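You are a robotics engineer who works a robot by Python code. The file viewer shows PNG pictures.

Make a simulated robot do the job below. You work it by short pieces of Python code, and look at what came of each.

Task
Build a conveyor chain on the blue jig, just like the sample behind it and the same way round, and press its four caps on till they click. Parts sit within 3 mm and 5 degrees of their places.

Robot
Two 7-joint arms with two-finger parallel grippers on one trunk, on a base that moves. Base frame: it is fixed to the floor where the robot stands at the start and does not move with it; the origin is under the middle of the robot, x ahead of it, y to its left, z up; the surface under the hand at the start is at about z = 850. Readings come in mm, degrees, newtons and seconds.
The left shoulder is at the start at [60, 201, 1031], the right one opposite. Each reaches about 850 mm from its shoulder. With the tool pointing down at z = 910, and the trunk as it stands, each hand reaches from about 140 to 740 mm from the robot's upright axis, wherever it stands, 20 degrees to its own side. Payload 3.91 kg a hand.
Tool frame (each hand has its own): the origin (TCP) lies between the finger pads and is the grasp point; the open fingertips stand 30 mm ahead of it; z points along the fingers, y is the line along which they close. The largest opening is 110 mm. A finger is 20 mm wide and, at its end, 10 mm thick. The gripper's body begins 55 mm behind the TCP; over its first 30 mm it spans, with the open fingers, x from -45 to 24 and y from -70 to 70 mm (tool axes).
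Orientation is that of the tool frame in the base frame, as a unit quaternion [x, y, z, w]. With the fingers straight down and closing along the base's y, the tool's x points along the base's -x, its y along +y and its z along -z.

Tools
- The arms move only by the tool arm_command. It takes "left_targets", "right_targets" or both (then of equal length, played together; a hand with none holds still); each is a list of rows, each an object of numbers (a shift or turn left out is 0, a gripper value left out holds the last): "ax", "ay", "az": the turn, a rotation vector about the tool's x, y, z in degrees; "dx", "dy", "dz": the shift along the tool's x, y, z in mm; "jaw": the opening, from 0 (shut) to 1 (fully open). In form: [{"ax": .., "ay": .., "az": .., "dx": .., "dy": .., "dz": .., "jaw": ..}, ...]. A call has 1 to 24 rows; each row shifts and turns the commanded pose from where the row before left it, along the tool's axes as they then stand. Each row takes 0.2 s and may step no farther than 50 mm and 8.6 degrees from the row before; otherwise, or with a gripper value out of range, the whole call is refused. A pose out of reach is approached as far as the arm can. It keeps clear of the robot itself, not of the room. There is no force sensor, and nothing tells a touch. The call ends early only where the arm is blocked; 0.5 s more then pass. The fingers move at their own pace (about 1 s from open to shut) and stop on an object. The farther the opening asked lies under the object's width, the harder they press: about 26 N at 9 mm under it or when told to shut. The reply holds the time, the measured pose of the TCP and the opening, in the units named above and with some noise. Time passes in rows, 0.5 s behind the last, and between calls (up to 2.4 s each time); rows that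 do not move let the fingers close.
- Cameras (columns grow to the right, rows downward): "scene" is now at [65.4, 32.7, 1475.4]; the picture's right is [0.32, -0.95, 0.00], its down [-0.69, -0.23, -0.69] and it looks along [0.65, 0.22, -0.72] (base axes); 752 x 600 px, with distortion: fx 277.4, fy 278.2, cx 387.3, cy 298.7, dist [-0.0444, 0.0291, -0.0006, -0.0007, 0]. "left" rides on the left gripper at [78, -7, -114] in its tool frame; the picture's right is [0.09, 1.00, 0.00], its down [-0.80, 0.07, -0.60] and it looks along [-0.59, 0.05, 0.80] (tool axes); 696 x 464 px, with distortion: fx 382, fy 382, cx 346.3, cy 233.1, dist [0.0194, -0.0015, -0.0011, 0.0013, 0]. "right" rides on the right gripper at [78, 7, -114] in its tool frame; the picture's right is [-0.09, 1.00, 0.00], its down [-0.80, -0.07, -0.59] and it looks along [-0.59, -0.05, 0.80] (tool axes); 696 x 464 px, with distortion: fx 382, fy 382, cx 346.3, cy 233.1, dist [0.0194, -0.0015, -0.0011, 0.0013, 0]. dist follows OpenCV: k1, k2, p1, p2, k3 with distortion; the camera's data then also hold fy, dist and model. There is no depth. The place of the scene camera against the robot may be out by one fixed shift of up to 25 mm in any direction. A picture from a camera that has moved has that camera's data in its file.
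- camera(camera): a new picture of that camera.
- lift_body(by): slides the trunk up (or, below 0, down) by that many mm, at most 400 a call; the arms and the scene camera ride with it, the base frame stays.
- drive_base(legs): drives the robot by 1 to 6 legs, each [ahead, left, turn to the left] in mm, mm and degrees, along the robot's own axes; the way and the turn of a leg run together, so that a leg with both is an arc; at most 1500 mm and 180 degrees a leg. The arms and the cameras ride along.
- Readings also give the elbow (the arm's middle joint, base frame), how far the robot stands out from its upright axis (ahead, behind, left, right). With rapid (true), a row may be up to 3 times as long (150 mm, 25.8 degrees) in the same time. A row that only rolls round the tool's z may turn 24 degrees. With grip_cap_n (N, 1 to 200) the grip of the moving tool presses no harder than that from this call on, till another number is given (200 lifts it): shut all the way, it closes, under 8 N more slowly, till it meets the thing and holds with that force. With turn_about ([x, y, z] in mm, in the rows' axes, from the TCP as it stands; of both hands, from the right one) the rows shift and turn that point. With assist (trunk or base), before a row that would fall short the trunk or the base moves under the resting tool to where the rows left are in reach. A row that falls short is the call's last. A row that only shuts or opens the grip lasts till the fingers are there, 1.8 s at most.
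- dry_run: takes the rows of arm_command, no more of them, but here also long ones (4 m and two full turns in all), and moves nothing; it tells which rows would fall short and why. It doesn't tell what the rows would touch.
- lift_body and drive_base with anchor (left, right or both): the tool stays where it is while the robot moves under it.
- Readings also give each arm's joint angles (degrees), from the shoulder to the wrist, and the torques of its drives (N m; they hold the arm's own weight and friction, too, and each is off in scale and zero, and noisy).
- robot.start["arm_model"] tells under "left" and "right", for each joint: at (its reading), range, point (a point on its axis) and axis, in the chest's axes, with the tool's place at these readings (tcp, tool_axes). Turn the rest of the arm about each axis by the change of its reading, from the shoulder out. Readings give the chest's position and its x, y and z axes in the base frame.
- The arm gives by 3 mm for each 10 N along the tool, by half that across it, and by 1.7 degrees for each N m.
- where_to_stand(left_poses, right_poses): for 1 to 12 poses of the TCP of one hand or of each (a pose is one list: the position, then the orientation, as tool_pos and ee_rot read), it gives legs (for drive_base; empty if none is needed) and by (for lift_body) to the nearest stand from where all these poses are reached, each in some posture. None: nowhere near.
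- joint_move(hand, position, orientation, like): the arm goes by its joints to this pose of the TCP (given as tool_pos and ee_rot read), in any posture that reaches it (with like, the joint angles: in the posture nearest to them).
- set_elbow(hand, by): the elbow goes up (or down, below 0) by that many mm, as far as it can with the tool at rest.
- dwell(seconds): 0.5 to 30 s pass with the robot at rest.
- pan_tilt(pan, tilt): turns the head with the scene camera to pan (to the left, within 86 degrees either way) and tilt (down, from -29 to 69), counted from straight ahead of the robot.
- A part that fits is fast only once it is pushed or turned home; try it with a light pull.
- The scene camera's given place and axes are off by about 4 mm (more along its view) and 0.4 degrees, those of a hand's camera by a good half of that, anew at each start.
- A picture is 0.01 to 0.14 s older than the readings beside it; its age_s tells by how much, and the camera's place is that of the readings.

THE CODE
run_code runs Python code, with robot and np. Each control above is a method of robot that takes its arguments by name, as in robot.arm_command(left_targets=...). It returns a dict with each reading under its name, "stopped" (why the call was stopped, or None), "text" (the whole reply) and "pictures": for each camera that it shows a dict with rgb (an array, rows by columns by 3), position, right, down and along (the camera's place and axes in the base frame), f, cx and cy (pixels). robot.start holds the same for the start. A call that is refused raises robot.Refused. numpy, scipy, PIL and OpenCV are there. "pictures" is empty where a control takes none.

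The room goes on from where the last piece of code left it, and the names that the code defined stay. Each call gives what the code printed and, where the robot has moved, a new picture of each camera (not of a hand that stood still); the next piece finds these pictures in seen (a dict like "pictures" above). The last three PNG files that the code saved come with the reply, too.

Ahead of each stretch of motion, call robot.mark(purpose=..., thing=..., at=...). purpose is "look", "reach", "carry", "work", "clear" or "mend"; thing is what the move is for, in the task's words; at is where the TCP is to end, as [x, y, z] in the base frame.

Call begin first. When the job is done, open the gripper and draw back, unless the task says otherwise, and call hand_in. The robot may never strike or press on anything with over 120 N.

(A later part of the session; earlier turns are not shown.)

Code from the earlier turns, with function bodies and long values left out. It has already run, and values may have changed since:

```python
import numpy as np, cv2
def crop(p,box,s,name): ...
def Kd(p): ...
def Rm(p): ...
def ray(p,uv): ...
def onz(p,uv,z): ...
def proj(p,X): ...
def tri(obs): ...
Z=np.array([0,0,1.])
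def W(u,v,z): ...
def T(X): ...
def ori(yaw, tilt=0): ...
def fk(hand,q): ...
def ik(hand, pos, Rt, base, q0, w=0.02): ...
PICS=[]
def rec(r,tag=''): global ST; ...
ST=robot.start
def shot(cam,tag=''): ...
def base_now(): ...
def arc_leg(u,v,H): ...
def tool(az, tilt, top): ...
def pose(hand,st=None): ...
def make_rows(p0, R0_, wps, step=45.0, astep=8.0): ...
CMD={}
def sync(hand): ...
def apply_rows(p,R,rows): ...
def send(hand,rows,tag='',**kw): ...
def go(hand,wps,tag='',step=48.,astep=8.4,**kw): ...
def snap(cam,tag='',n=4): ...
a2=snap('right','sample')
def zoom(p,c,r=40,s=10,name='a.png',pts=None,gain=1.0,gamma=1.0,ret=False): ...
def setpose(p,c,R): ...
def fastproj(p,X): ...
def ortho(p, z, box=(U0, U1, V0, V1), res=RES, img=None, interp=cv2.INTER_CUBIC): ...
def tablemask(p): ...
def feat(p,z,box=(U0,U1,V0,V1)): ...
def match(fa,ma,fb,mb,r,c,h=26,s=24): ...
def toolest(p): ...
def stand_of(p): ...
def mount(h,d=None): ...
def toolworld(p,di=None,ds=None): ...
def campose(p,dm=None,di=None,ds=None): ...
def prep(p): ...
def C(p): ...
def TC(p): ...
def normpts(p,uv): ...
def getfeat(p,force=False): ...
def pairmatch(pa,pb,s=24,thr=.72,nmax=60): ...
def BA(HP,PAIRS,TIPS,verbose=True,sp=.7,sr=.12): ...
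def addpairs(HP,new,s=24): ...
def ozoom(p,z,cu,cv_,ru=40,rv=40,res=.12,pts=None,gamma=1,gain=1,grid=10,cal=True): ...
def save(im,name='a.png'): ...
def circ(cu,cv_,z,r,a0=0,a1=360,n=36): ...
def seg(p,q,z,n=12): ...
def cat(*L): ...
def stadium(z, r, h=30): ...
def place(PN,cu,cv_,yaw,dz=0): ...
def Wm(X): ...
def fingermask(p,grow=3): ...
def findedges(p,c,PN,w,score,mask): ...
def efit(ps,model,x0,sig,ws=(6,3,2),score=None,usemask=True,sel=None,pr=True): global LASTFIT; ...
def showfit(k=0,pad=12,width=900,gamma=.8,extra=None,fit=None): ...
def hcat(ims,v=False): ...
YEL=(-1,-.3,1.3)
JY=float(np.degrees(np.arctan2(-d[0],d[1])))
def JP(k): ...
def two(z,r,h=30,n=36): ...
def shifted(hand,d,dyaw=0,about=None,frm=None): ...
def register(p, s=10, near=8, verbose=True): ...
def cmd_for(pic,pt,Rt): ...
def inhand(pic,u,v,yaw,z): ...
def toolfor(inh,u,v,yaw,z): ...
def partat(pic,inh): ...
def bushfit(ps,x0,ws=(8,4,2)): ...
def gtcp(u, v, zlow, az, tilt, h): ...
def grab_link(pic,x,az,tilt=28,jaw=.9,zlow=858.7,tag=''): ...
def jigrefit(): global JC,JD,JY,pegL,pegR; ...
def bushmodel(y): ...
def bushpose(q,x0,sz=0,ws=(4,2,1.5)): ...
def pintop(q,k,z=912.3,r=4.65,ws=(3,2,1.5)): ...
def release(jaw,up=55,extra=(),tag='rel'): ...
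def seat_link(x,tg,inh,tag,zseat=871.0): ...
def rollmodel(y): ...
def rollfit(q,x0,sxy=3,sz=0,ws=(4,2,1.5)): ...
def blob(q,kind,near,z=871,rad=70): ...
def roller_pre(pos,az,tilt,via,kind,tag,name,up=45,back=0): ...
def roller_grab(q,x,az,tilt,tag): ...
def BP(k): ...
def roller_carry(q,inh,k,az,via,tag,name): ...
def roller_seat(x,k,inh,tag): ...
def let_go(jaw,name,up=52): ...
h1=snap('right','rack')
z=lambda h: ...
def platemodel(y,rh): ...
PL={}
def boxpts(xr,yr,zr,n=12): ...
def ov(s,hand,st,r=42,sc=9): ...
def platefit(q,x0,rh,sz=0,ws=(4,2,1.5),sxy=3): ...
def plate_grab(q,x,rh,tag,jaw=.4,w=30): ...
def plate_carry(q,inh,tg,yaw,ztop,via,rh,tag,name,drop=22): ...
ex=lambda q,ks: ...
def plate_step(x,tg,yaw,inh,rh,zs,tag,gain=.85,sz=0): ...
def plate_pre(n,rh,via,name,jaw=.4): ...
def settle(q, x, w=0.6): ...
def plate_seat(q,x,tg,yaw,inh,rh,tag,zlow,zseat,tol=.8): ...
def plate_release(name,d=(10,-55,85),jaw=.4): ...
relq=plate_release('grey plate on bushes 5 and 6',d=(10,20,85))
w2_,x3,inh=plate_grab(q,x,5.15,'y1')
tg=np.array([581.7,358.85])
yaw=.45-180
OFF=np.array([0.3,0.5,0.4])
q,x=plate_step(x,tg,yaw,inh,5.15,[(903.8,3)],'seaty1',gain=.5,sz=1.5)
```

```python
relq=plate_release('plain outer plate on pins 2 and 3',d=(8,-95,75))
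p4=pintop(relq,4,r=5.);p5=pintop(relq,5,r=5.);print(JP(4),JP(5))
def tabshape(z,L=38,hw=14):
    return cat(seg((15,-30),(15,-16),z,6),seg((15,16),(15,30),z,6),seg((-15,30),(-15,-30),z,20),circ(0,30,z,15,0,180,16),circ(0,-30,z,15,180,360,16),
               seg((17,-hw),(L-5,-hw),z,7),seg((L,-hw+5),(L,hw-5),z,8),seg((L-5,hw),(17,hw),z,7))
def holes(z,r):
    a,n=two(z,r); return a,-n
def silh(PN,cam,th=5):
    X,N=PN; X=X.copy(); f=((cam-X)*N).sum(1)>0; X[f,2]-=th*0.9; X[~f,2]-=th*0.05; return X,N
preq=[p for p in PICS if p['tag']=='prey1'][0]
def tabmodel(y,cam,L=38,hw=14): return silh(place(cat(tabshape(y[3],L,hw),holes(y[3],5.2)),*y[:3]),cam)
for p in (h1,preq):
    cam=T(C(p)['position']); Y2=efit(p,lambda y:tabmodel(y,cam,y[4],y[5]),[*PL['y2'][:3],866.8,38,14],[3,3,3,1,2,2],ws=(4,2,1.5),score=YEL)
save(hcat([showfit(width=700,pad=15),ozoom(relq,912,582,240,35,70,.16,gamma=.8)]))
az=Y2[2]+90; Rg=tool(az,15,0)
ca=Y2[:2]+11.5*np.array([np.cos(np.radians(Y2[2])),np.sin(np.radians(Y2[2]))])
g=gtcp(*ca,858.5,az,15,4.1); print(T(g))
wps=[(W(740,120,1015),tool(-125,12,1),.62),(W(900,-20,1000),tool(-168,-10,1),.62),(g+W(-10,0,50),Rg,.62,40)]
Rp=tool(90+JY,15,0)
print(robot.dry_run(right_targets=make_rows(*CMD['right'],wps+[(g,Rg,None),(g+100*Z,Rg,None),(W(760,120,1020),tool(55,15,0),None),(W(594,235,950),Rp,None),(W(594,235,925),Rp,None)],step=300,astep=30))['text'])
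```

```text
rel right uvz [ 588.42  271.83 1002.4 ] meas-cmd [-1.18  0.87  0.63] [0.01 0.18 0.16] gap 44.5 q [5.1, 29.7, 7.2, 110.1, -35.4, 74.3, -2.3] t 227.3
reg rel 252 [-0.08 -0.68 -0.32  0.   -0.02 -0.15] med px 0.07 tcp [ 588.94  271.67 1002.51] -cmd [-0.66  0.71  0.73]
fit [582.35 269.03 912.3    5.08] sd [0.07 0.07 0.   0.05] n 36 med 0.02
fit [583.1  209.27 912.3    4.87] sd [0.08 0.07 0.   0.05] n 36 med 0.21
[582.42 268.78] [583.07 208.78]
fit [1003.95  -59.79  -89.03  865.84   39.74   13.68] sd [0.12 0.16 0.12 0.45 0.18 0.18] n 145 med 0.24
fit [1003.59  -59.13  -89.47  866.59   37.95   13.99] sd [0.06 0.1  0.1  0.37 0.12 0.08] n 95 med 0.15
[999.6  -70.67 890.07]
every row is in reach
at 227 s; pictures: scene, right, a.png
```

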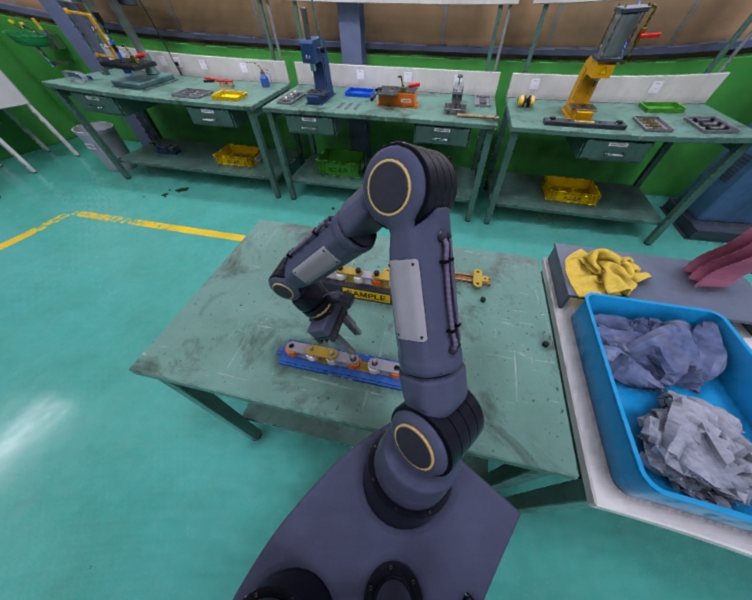

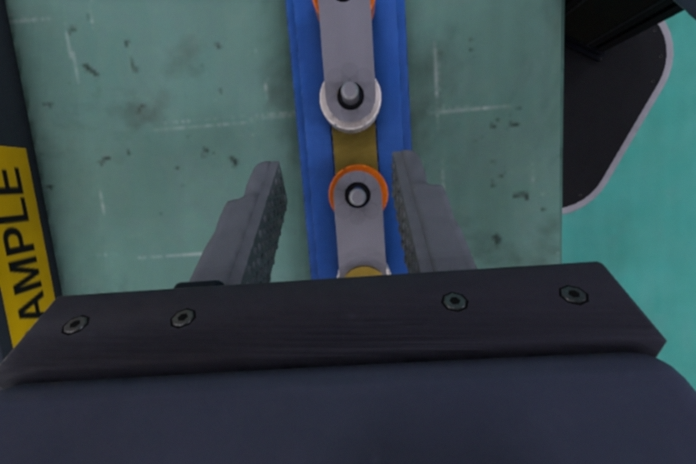

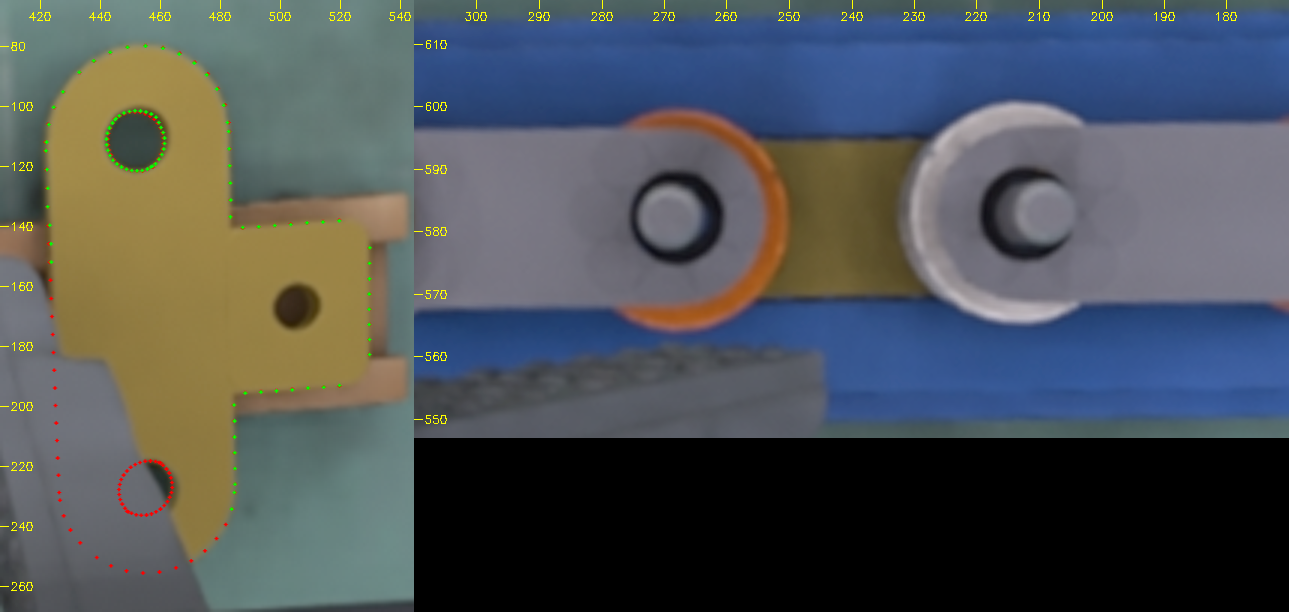

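```python
robot.mark(purpose='reach',thing='tabbed outer plate',at=list(map(float,g)))
go('right',wps,'prey2'); y1p=snap('right','prey2'); register(y1p)
def tabfit(q,x0,sz=0,ws=(4,2,1.5)):
    cam=T(C(q)['position']); return efit(q,lambda y:tabmodel(y,cam),x0[:4],[3,3,3,sz],ws=ws,score=YEL)
x=tabfit(y1p,[*Y2[:3],866.8],0); x=tabfit(y1p,x,2)
save(showfit(width=900,pad=25))
```

```text
prey2 right uvz [991.15 -67.52 937.6 ] meas-cmd [ 1.55  3.15 -2.47] [ 0.39 -0.23  0.12] gap 68.3 q [66.5, 40.1, -12.2, 63.6, 9.1, 43.1, -18.8] t 231.0
reg prey2 127 [-0.25 -1.2  -0.85 -0.06  0.08  0.02] med px 0.09 tcp [990.51 -69.58 937.96] -cmd [ 0.91  1.09 -2.11]
fit [1003.73  -58.84  -89.27  866.8 ] sd [0.04 0.03 0.07 0.  ] n 155 med 0.21
fit [1003.42  -58.83  -89.3   867.25] sd [0.12 0.03 0.07 0.17] n 154 med 0.21
at 231 s; pictures: scene, right, a.png
```

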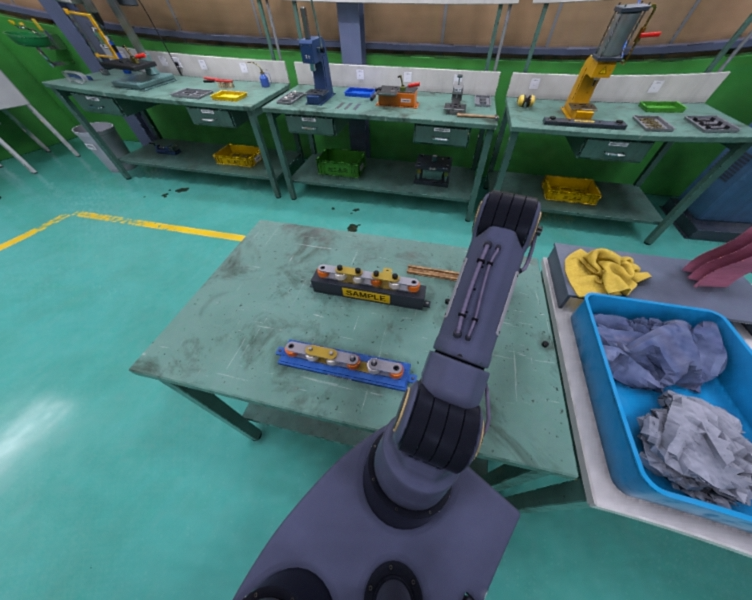

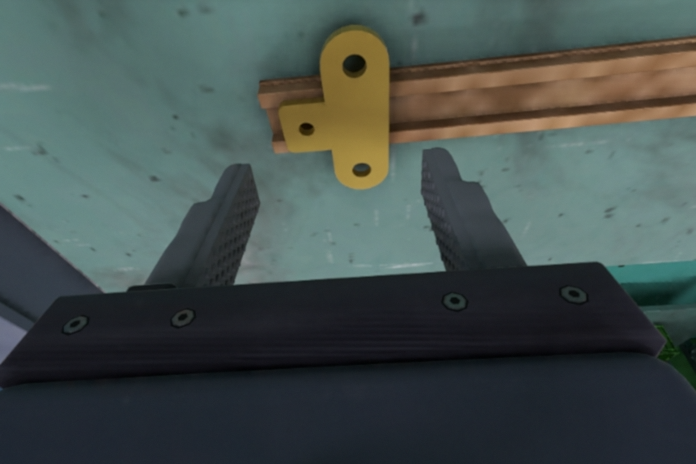

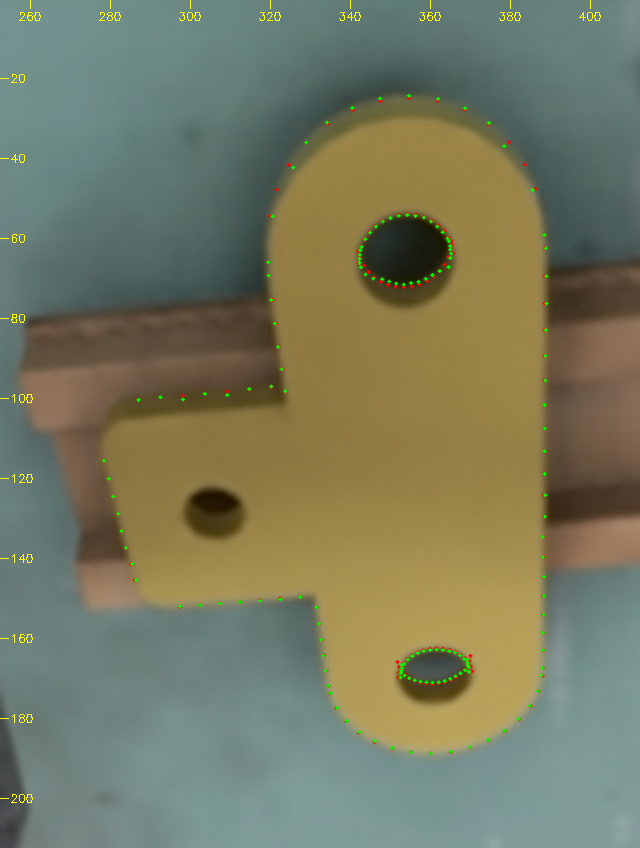

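```python
def cmd_blend(pic,pt,Rt,w=.6,off=None):
    off=OFF if off is None else np.array(off,float)
    pa,Ra=toolworld(pic); pc,Rc=pic['cmd']; o=(1-w)*(pa-pc)+w*W(*off)
    return pt-o,(Rc*Ra.inv())*Rt
x=np.array([1003.65,-58.85,-89.3,866.8]); az=x[2]+90; Rg=tool(az,15,0)
ca=x[:2]+11.5*np.array([np.cos(np.radians(x[2])),np.sin(np.radians(x[2]))]); g=gtcp(*ca,858.4,az,15,4.1)
p1,R1=cmd_blend(y1p,g,Rg,.6,(0,.3,.3))
go('right',[(p1+20*Z,R1,.62,30),(p1,R1,.62,10)],'downy2'); q=snap('right','downy2'); register(q)
x2=tabfit(q,x,0); pt=T(toolworld(q)[0]); print('tcp err',pt-T(g))
assert np.linalg.norm(x2[:2]-x[:2])<1.5 and abs(pt[2]-g[2])<1.8
go('right',[(p1,R1,40/110)],'gripy2'); y2g=snap('right','gripy2'); register(y2g)
x3=tabfit(y2g,x2,0); tabfit(y2g,x3,2)
save(showfit(width=900,pad=25))
```

```text
downy2 right uvz [1000.56  -69.03  890.1 ] meas-cmd [ 1.23  1.98 -0.53] [ 0.25  0.31 -0.02] gap 68.3 q [67.6, 47.0, -11.7, 59.1, 9.7, 41.1, -19.0] t 232.3
reg downy2 50 [-0.58 -0.75 -0.08  0.02 -0.08  0.05] med px 0.14 tcp [1000.71  -70.14  890.4 ] -cmd [ 1.38  0.88 -0.23]
fit [1003.78  -58.87  -89.27  866.8 ] sd [0.04 0.03 0.06 0.  ] n 154 med 0.26
tcp err [1.01 0.26 0.43]
gripy2 right uvz [1000.6   -68.83  890.  ] meas-cmd [ 1.27  2.18 -0.63] [-0.07  0.15 -0.07] gap 52.5 q [67.1, 47.0, -12.1, 59.2, 9.3, 40.8, -18.5] t 233.1
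reg gripy2 83 [-0.95 -0.64 -0.11 -0.09 -0.05  0.06] med px 0.11 tcp [1000.69  -69.85  890.35] -cmd [ 1.37  1.16 -0.28]
fit [1003.79  -58.51  -89.36  866.8 ] sd [0.04 0.03 0.06 0.  ] n 137 med 0.25
fit [1003.34  -58.51  -89.36  867.31] sd [0.1  0.03 0.06 0.12] n 137 med 0.23
at 233 s; pictures: scene, right, a.png
```

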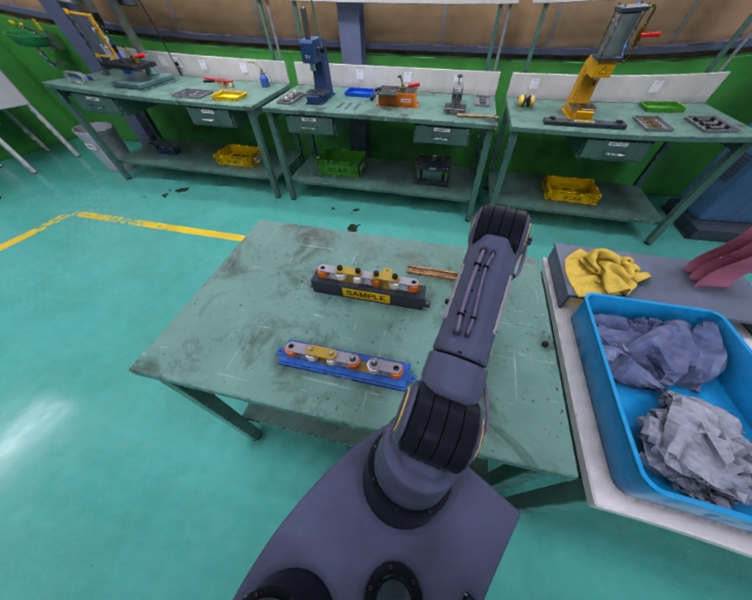

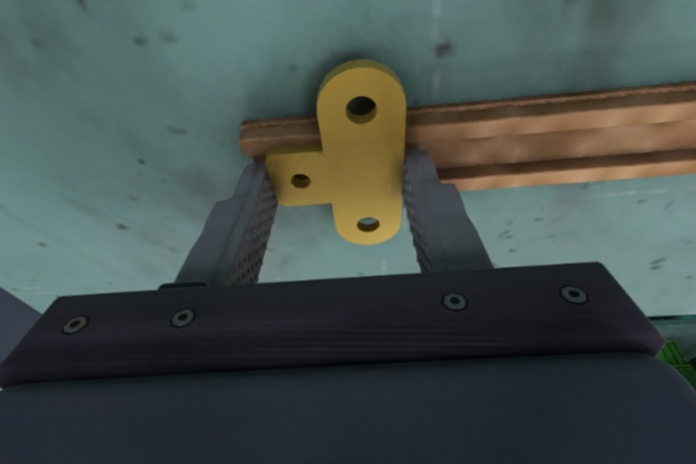

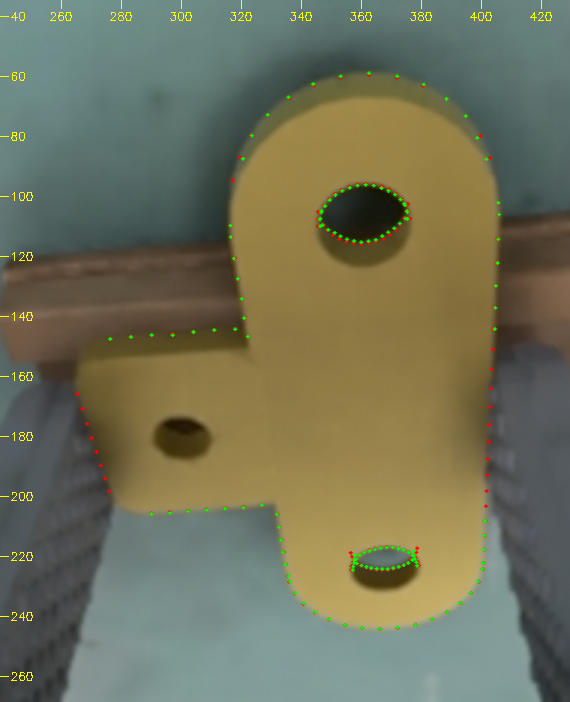

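```python
inh=inhand(y2g,1003.6,-58.51,-89.36,867.0); tg=np.array([582.72,239.12]); yaw=.72
ph,Rh=toolfor(inh,*tg,yaw,922); ph,Rh=cmd_blend(y2g,ph,Rh,.7,(0.2,.6,.4)); p0,R0_=CMD['right']
wps=[(p0+12*Z,R0_,None),(p0+55*Z,R0_,None),(W(930,-40,1000),tool(10,15,0),None),(W(760,90,1005),tool(52,15,0),None),(ph+W(30,-25,45),tool(85,15,0),None),(ph+14*Z,Rh,None,36),(ph,Rh,None,14)]
t=robot.dry_run(right_targets=make_rows(*CMD['right'],wps+[(ph-18*Z,Rh,None)],step=300,astep=30))['text']; print(t); assert t.startswith('every row')
robot.mark(purpose='carry',thing='tabbed outer plate onto pins 4 and 5',at=list(map(float,ph-18*Z)))
go('right',wps,'hovy2'); q=snap('right','hovy2'); register(q)
pa=partat(q,inh); x=tabfit(q,pa,0); print('err',x[:2]-tg,x[2]-yaw,'slip',x[:3]-pa[:3],'tilt',pa[4:])
save(showfit(width=1200,pad=45,gamma=.7,extra=ex(q,(3,4,5,6))),'b.png')
```

```text
every row is in reach
hovy2 right uvz [592.45 237.17 945.5 ] meas-cmd [-1.06  1.71  0.35] [-0.1   0.06  0.18] gap 52.5 q [31.4, 14.7, 7.3, 137.8, -38.3, 12.7, -20.2] t 237.4
reg hovy2 243 [-0.06 -1.1   0.27  0.11  0.03 -0.02] med px 0.09 tcp [593.48 235.97 945.88] -cmd [-0.04  0.51  0.72]
fit [582.2  238.86   0.82 922.51] sd [0.03 0.04 0.06 0.  ] n 126 med 0.29
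err [-0.52 -0.26] 0.0965165648891535 slip [ 0.01 -0.1  -0.07] tilt [-0.15  0.31]
at 237 s; pictures: scene, right, b.png
```

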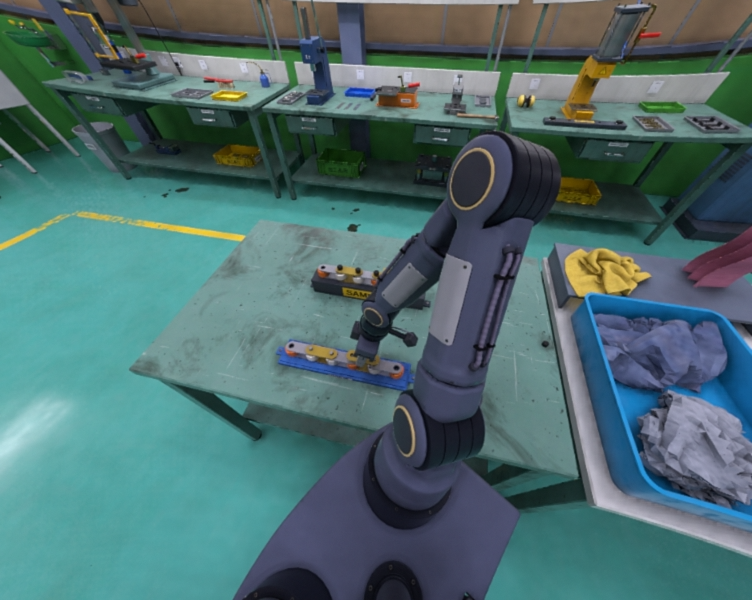

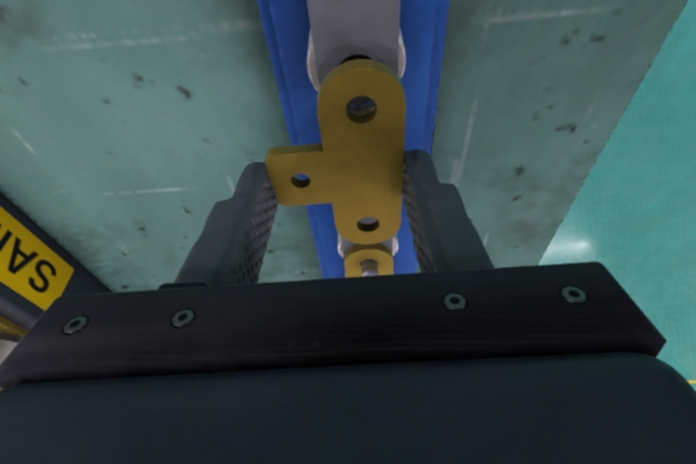

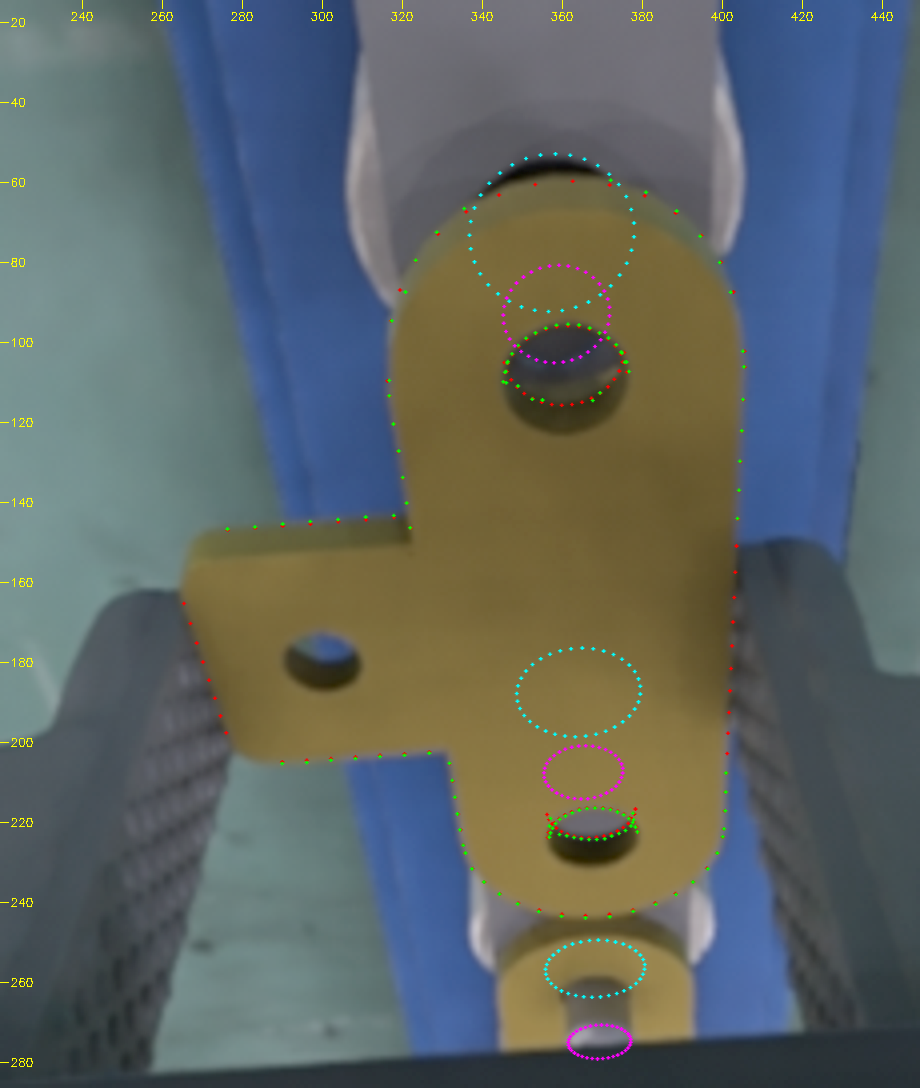

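```python
def tab_step(x,zs,tag,gain):
    e=tg-x[:2]; p1,R1=shifted('right',(e[0]*gain,e[1]*gain,0),(yaw-x[2])*gain,x[:2]); z=lambda h:p1+(h-x[3])*Z
    go('right',[(z(h),R1,None,s) for h,s in zs],tag); q=snap('right',tag); register(q)
    pa=partat(q,inh); x=tabfit(q,pa,0); print('err',pa[:2]-tg,pa[2]-yaw,'z',pa[3].round(2),'slip',x[:3]-pa[:3],'tilt',pa[4:])
    return q,pa[:4],x[:3]-pa[:3]
q,x,sl=tab_step(x,[(920.3,9),(912.5,2.7)],'insy2',.7)
save(showfit(width=900,pad=35,gamma=.7),'a.png')
assert x[3]<914.3 and np.abs(sl).max()<.7
q,x,sl=tab_step(x,[(904,3)],'seaty2',.5)
save(showfit(width=900,pad=35,gamma=.7,extra=ex(q,(4,5))),'b.png')
```

```text
insy2 right uvz [593.04 236.62 935.6 ] meas-cmd [-0.84  0.99  0.46] [0.07 0.09 0.18] gap 52.5 q [28.9, 16.8, 3.5, 137.9, -41.6, 10.1, -17.5] t 238.5
reg insy2 262 [ 0.47 -0.91 -1.04  0.07 -0.03 -0.06] med px 0.1 tcp [593.98 235.75 935.86] -cmd [0.1  0.12 0.72]
fit [582.71 238.63   0.8  912.5 ] sd [0.03 0.05 0.07 0.  ] n 107 med 0.3
err [-0.02 -0.35] 0.09139166202078175 z 912.5 slip [ 0.02 -0.14 -0.01] tilt [-0.16  0.36]
seaty2 right uvz [593.54 237.42 927.1 ] meas-cmd [-0.35  1.63  0.46] [-0.19  0.15  0.15] gap 52.5 q [26.6, 18.7, 0.3, 137.7, -43.7, 8.2, -15.6] t 239.3
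reg seaty2 250 [-0.05 -1.35  0.25  0.16 -0.    0.01] med px 0.08 tcp [594.13 235.61 927.86] -cmd [ 0.25 -0.18  1.22]
fit [582.81 238.39   0.75 904.52] sd [0.03 0.04 0.07 0.  ] n 102 med 0.27
err [ 0.09 -0.53] 0.08473569649507229 z 904.52 slip [ 0.   -0.2  -0.05] tilt [-0.06  0.26]
at 239 s; pictures: scene, right, a.png, b.png
```

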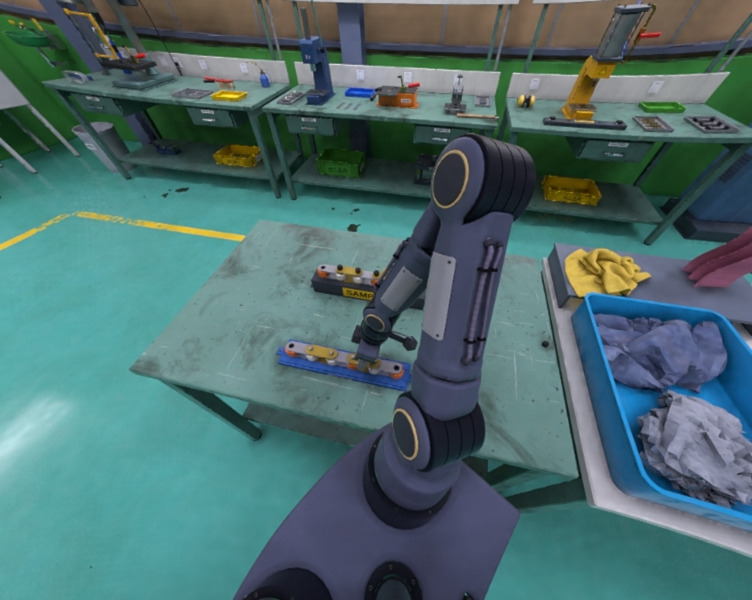

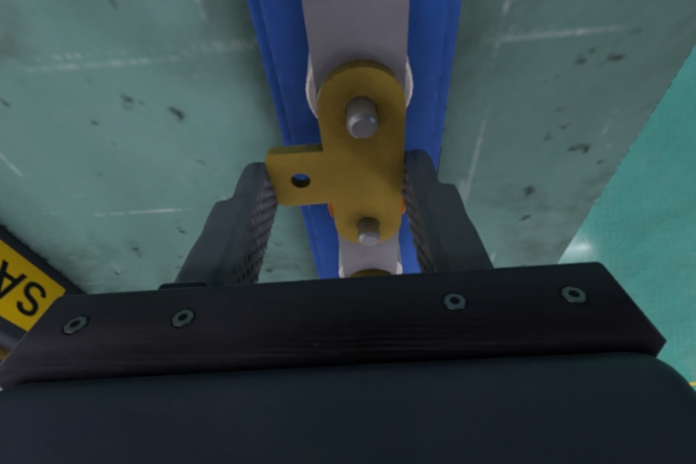

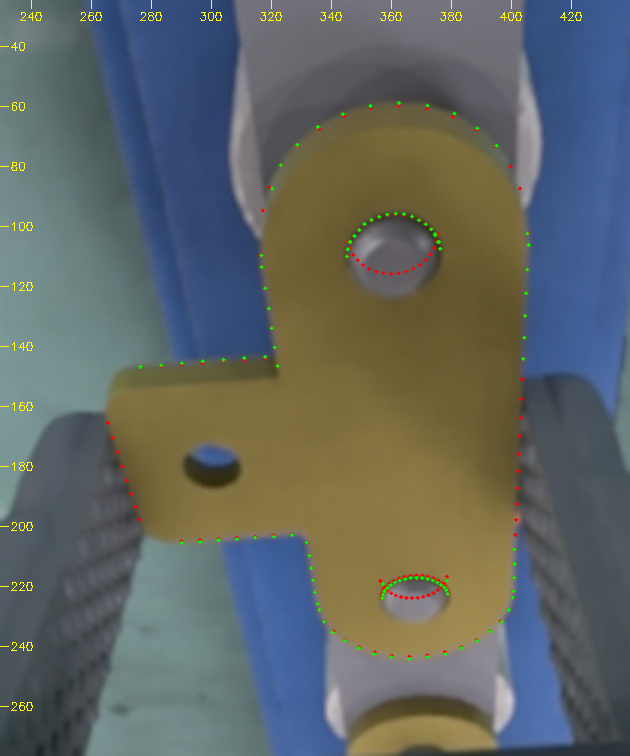

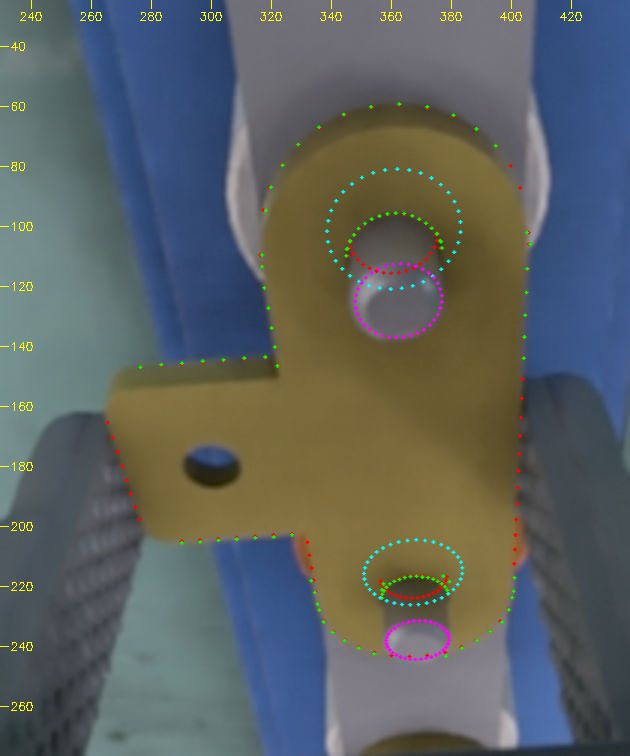

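```python
p0,R0_=CMD['right']
rel=[(p0,R0_,.62),(p0+20*Z,R0_,.62,25),(p0+W(0,-3,58),R0_,.62)]
robot.mark(purpose='clear',thing='tabbed plate on pins 4 and 5',at=list(map(float,rel[-1][0])))
go('right',rel,'rel'); relq=snap('right','rel'); register(relq)
YT=tabfit(relq,[*x[:3],904.5],2)
def capsil(y,cam,r=9.0):
    X,N=circ(y[0],y[1],y[2],r,n=48); X=X.copy(); f=((cam-X)*N).sum(1)>0; X[f,2]=y[3]; return X,N
def capfit(ps,x0,sig,r=9.0,ws=(5,3,1.5),sel=None,usemask=True):
    cam=T(C(ps)['position']); return efit(ps,lambda y:capsil(y,cam,y[4]),[*x0[:4],r],sig,ws=ws,score=(1,1,1),sel=sel,usemask=usemask)
prew3=[p for p in PICS if p['tag']=='prew3'][0]; preor3=[p for p in PICS if p['tag']=='preor3'][0]
ims=[];CP={}
for n,near,ps in (('c1',(880,35),[a2]),('c2',(912,-85),[h1]),('c3',(778,-267),[preor3,prew3]),('c4',(920,372),[a2])):
    for p in ps:
        b=blob(p,'K',near,857,25)
        try:
            CP[n]=capfit(p,[b[0],b[1],862,850],[4,4,3,0,.5]); ims.append(showfit(width=300,gamma=.5))
        except Exception as e: print(n,e)
save(hcat(ims))
```

```text
rel right uvz [596.19 234.74 984.9 ] meas-cmd [2.31 1.95 0.26] [-0.26  0.19  0.41] gap 68.6 q [39.7, 6.3, 18.1, 136.5, -24.2, 22.1, -32.6] t 240.8
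reg rel 231 [-0.7  -1.7   0.14  0.11 -0.1  -0.16] med px 0.07 tcp [595.33 232.71 984.93] -cmd [ 1.45 -0.09  0.29]
fit [582.92 238.82   0.74 904.73] sd [0.04 0.13 0.08 0.2 ] n 110 med 0.13
blob K 878.5 36.0 score 0.96
fit [878.79  34.52 860.33 850.     8.72] sd [0.09 0.2  0.57 0.   0.13] n 48 med 0.04
blob K 913.0 -80.5 score 0.98
fit [913.21 -80.94 860.24 850.     8.78] sd [0.09 0.2  0.84 0.   0.13] n 48 med 0.04
blob K 803.0 -242.0 score 0.0
fit [ 804.35 -243.23  862.    850.      8.99] sd [0.52 0.37 3.   0.   0.43] n 8 med 0.12
blob K 779.0 -261.5 score 0.75
fit [ 780.15 -260.14  862.    850.      7.71] sd [0.14 0.29 3.   0.   0.22] n 23 med 0.82
blob K 912.5 394.5 score 0.63
fit [914.15 400.01 860.05 850.     8.75] sd [0.12 0.25 0.78 0.   0.15] n 44 med 0.06
at 241 s; pictures: scene, right, a.png
```

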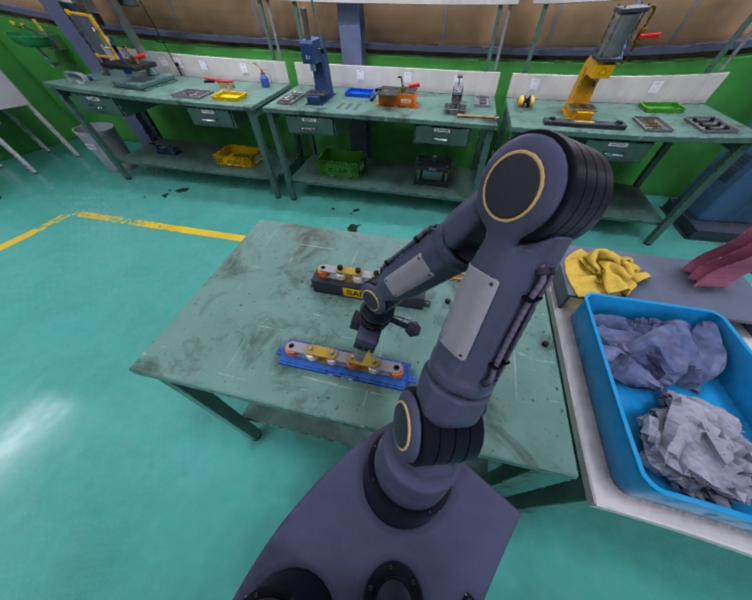

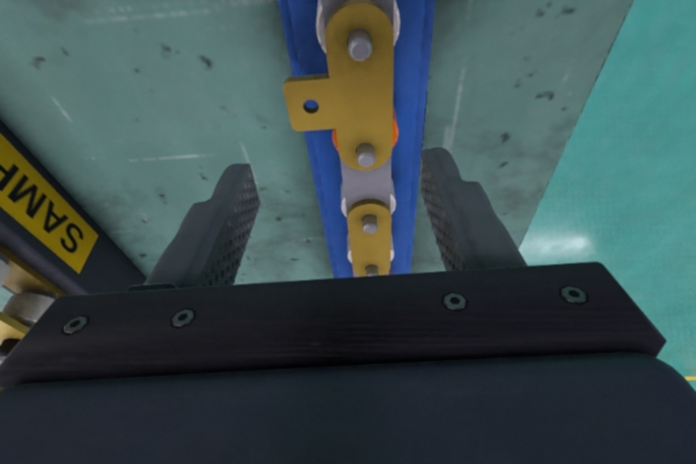

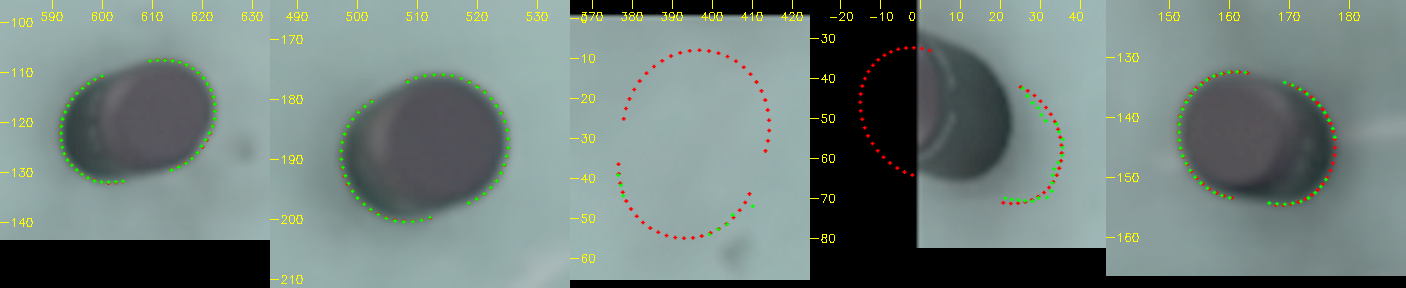

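```python
RV=tool(-180+JY,0,1)
def cap_pre(pos,via,tag,name,R=None,up=42):
    R=RV if R is None else R
    g=W(pos[0],pos[1],883.3); wps=via+[(g+up*Z,R,.33,38)]
    t=robot.dry_run(right_targets=make_rows(*CMD['right'],wps+[(g,R,None)],step=300,astep=30))['text'];print(t); assert t.startswith('every row')
    robot.mark(purpose='reach',thing=name,at=list(map(float,g)))
    go('right',wps,'pre'+tag); q=snap('right','pre'+tag); register(q)
    b=blob(q,'K',pos,855.5,25); x=capfit(q,[b[0],b[1],860.3,850],[4,4,2,0,.3],r=8.9)
    return q,x
q,x=cap_pre(CP['c1'],[(W(730,120,995),tool(-135,-8,1),.33),(W(850,48,965),tool(-174,0,1),.33)],'c1','first cap')
save(showfit(width=700,pad=15,gamma=.5))
```

```text
every row is in reach
prec1 right uvz [879.2   37.45 926.3 ] meas-cmd [0.4  2.92 1.  ] [0.2  0.26 0.44] gap 36.6 q [58.6, 31.8, -4.6, 84.4, -9.1, 46.5, 3.5] t 244.4
reg prec1 45 [-0.25 -1.11 -0.07  0.01 -0.07 -0.02] med px 0.14 tcp [879.46  35.73 926.56] -cmd [0.66 1.21 1.26]
blob K 878.7925883727332 34.521757254289405 score 1.0
fit [878.97  34.79 860.18 850.     8.91] sd [0.14 0.06 0.54 0.   0.09] n 48 med 0.04
at 244 s; pictures: scene, right, a.png
```

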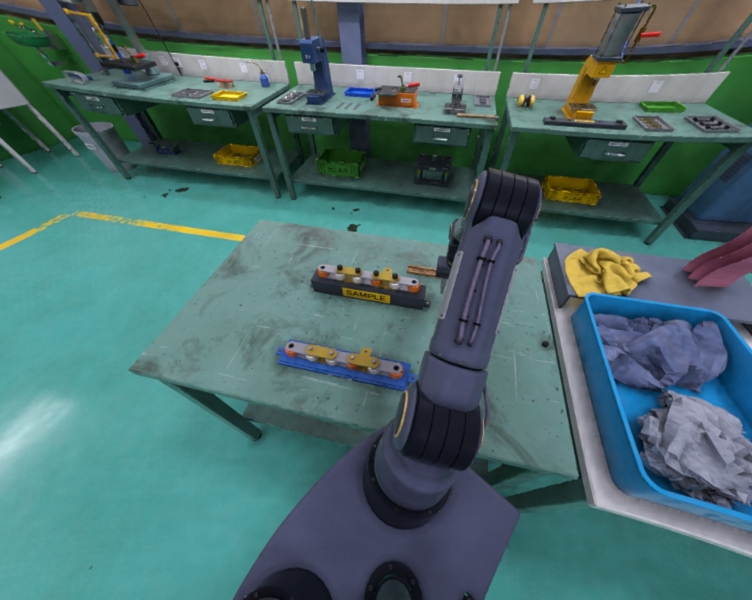

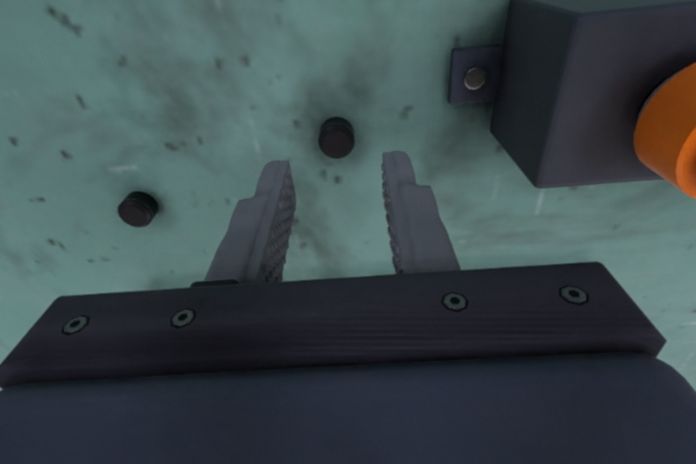

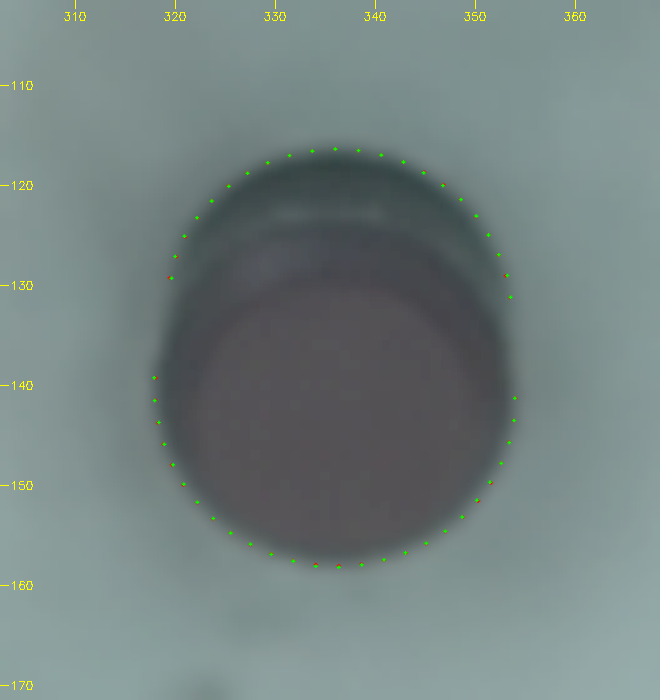

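```python
OFF=np.array([0.2,0.5,0.5])
def cap_grab(q,x,tag,R=None):
    R=RV if R is None else R
    g=W(x[0],x[1],882.3); p1,R1=cmd_blend(q,g,R,.5)
    go('right',[(p1+18*Z,R1,.33,30),(p1,R1,.33,9)],'down'+tag); q=snap('right','down'+tag); register(q)
    x2=capfit(q,x,[3,3,1,0,.2],r=8.9); pt=T(toolworld(q)[0]); print('tcp err',pt-T(g))
    assert np.linalg.norm(x2[:2]-x[:2])<1.5,'moved'
    assert abs(pt[2]-g[2])<1.6 and np.linalg.norm(pt[:2]-x2[:2])<3,'place'
    go('right',[(p1,R1,0)],'grip'+tag,grip_cap_n=200); q=snap('right','grip'+tag); register(q)
    x3=capfit(q,x2,[3,3,0,0,0],r=x2[4],usemask=False,sel=lambda PN,cam:np.abs(PN[1][:,0])>.45)
    assert abs(ST['right_finger_gap']-16.5)<2.5,'gap'
    return q,x3,inhand(q,x3[0],x3[1],0,850)
cg,x3,inh=cap_grab(q,x,'c1'); print(inh[0])
save(showfit(width=700,pad=25,gamma=.5),'a.png')
PIN={2:np.array([581.3,388.0]),3:np.array([581.5,328.0]),4:np.array([582.5,268.8]),5:np.array([583.3,208.8])}
def cap_carry(q,inh,k,via,tag,zb=921):
    ph,Rh=toolfor(inh,*PIN[k],0,zb); ph,Rh=cmd_blend(q,ph,Rh,.7); p0,R0_=CMD['right']
    wps=[(p0+45*Z,R0_,None)]+via(ph,Rh)+[(ph+14*Z,Rh,None,36),(ph,Rh,None,14)]
    t=robot.dry_run(right_targets=make_rows(*CMD['right'],wps+[(ph-30*Z,Rh,None)],step=300,astep=30))['text']; print(t); assert t.startswith('every row')
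    robot.mark(purpose='carry',thing='cap onto pin %d'%k,at=list(map(float,ph-10*Z)))
    go('right',wps,'hov'+tag); q=snap('right','hov'+tag); register(q)
    pa=partat(q,inh); print('cap',pa,'err',pa[:2]-PIN[k]); return q,pa
q,pa=cap_carry(cg,inh,5,lambda ph,Rh:[(W(780,80,990),Rh,None),(ph+W(35,-20,42),Rh,None)],'c1',zb=926)
exc=lambda q,k,pa:[proj(C(q),Wm(np.vstack([circ(*pa[:2],pa[3],9)[0],circ(*pa[:2],pa[3]+10.3,9)[0]]))),proj(C(q),Wm(circ(*PIN[k],904.5,5.2)[0])),proj(C(q),Wm(circ(*PIN[k],912.6,5)[0]))]
save(hcat([zoom(q,(338,160),(50,70),7,gamma=.6,ret=True),zoom(q,(338,160),(50,70),7,pts=exc(q,5,pa),gamma=.6,ret=True)]),'b.png')
```

```text
downc1 right uvz [878.85  34.24 883.1 ] meas-cmd [0.31 0.31 1.68] [0.13 0.34 0.1 ] gap 36.6 q [59.4, 37.2, -5.0, 83.9, -8.8, 41.5, 3.6] t 245.4
reg downc1 51 [-0.37 -0.37 -0.56  0.03  0.07  0.03] med px 0.19 tcp [879.18  34.49 882.22] -cmd [0.64 0.56 0.81]
fit [878.99  34.78 859.86 850.     8.93] sd [0.11 0.05 0.34 0.   0.07] n 48 med 0.09
tcp err [ 0.21 -0.3  -0.08]
gripc1 right uvz [878.82  34.55 883.2 ] meas-cmd [0.28 0.62 1.78] [0.24 0.36 0.21] gap 16.7 q [59.3, 37.2, -5.0, 83.8, -8.8, 41.6, 3.7] t 246.4
reg gripc1 116 [-0.37 -0.41 -0.47 -0.03  0.07 -0.05] med px 0.19 tcp [879.15  34.83 882.42] -cmd [0.61 0.9  1.  ]
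fit [879.07  34.81 859.86 850.     8.93] sd [0.05 0.08 0.   0.   0.  ] n 32 med 0.13
[-0.09 -0.05 32.42]
every row is in reach
hovc1 right uvz [582.73 212.13 957.  ] meas-cmd [-0.33  3.93 -0.77] [-0.07  0.09  0.21] gap 16.7 q [20.8, 13.4, 4.2, 135.5, -40.9, 31.8, 79.4] t 249.9
reg hovc1 162 [ 0.06 -0.48  0.08 -0.05 -0.05 -0.03] med px 0.06 tcp [583.02 210.66 958.01] -cmd [-0.04  2.46  0.24]
cap [583.12 210.5   -0.06 925.59  -0.31  -0.24] err [-0.18  1.7 ]
at 250 s; pictures: scene, right, a.png, b.png
```

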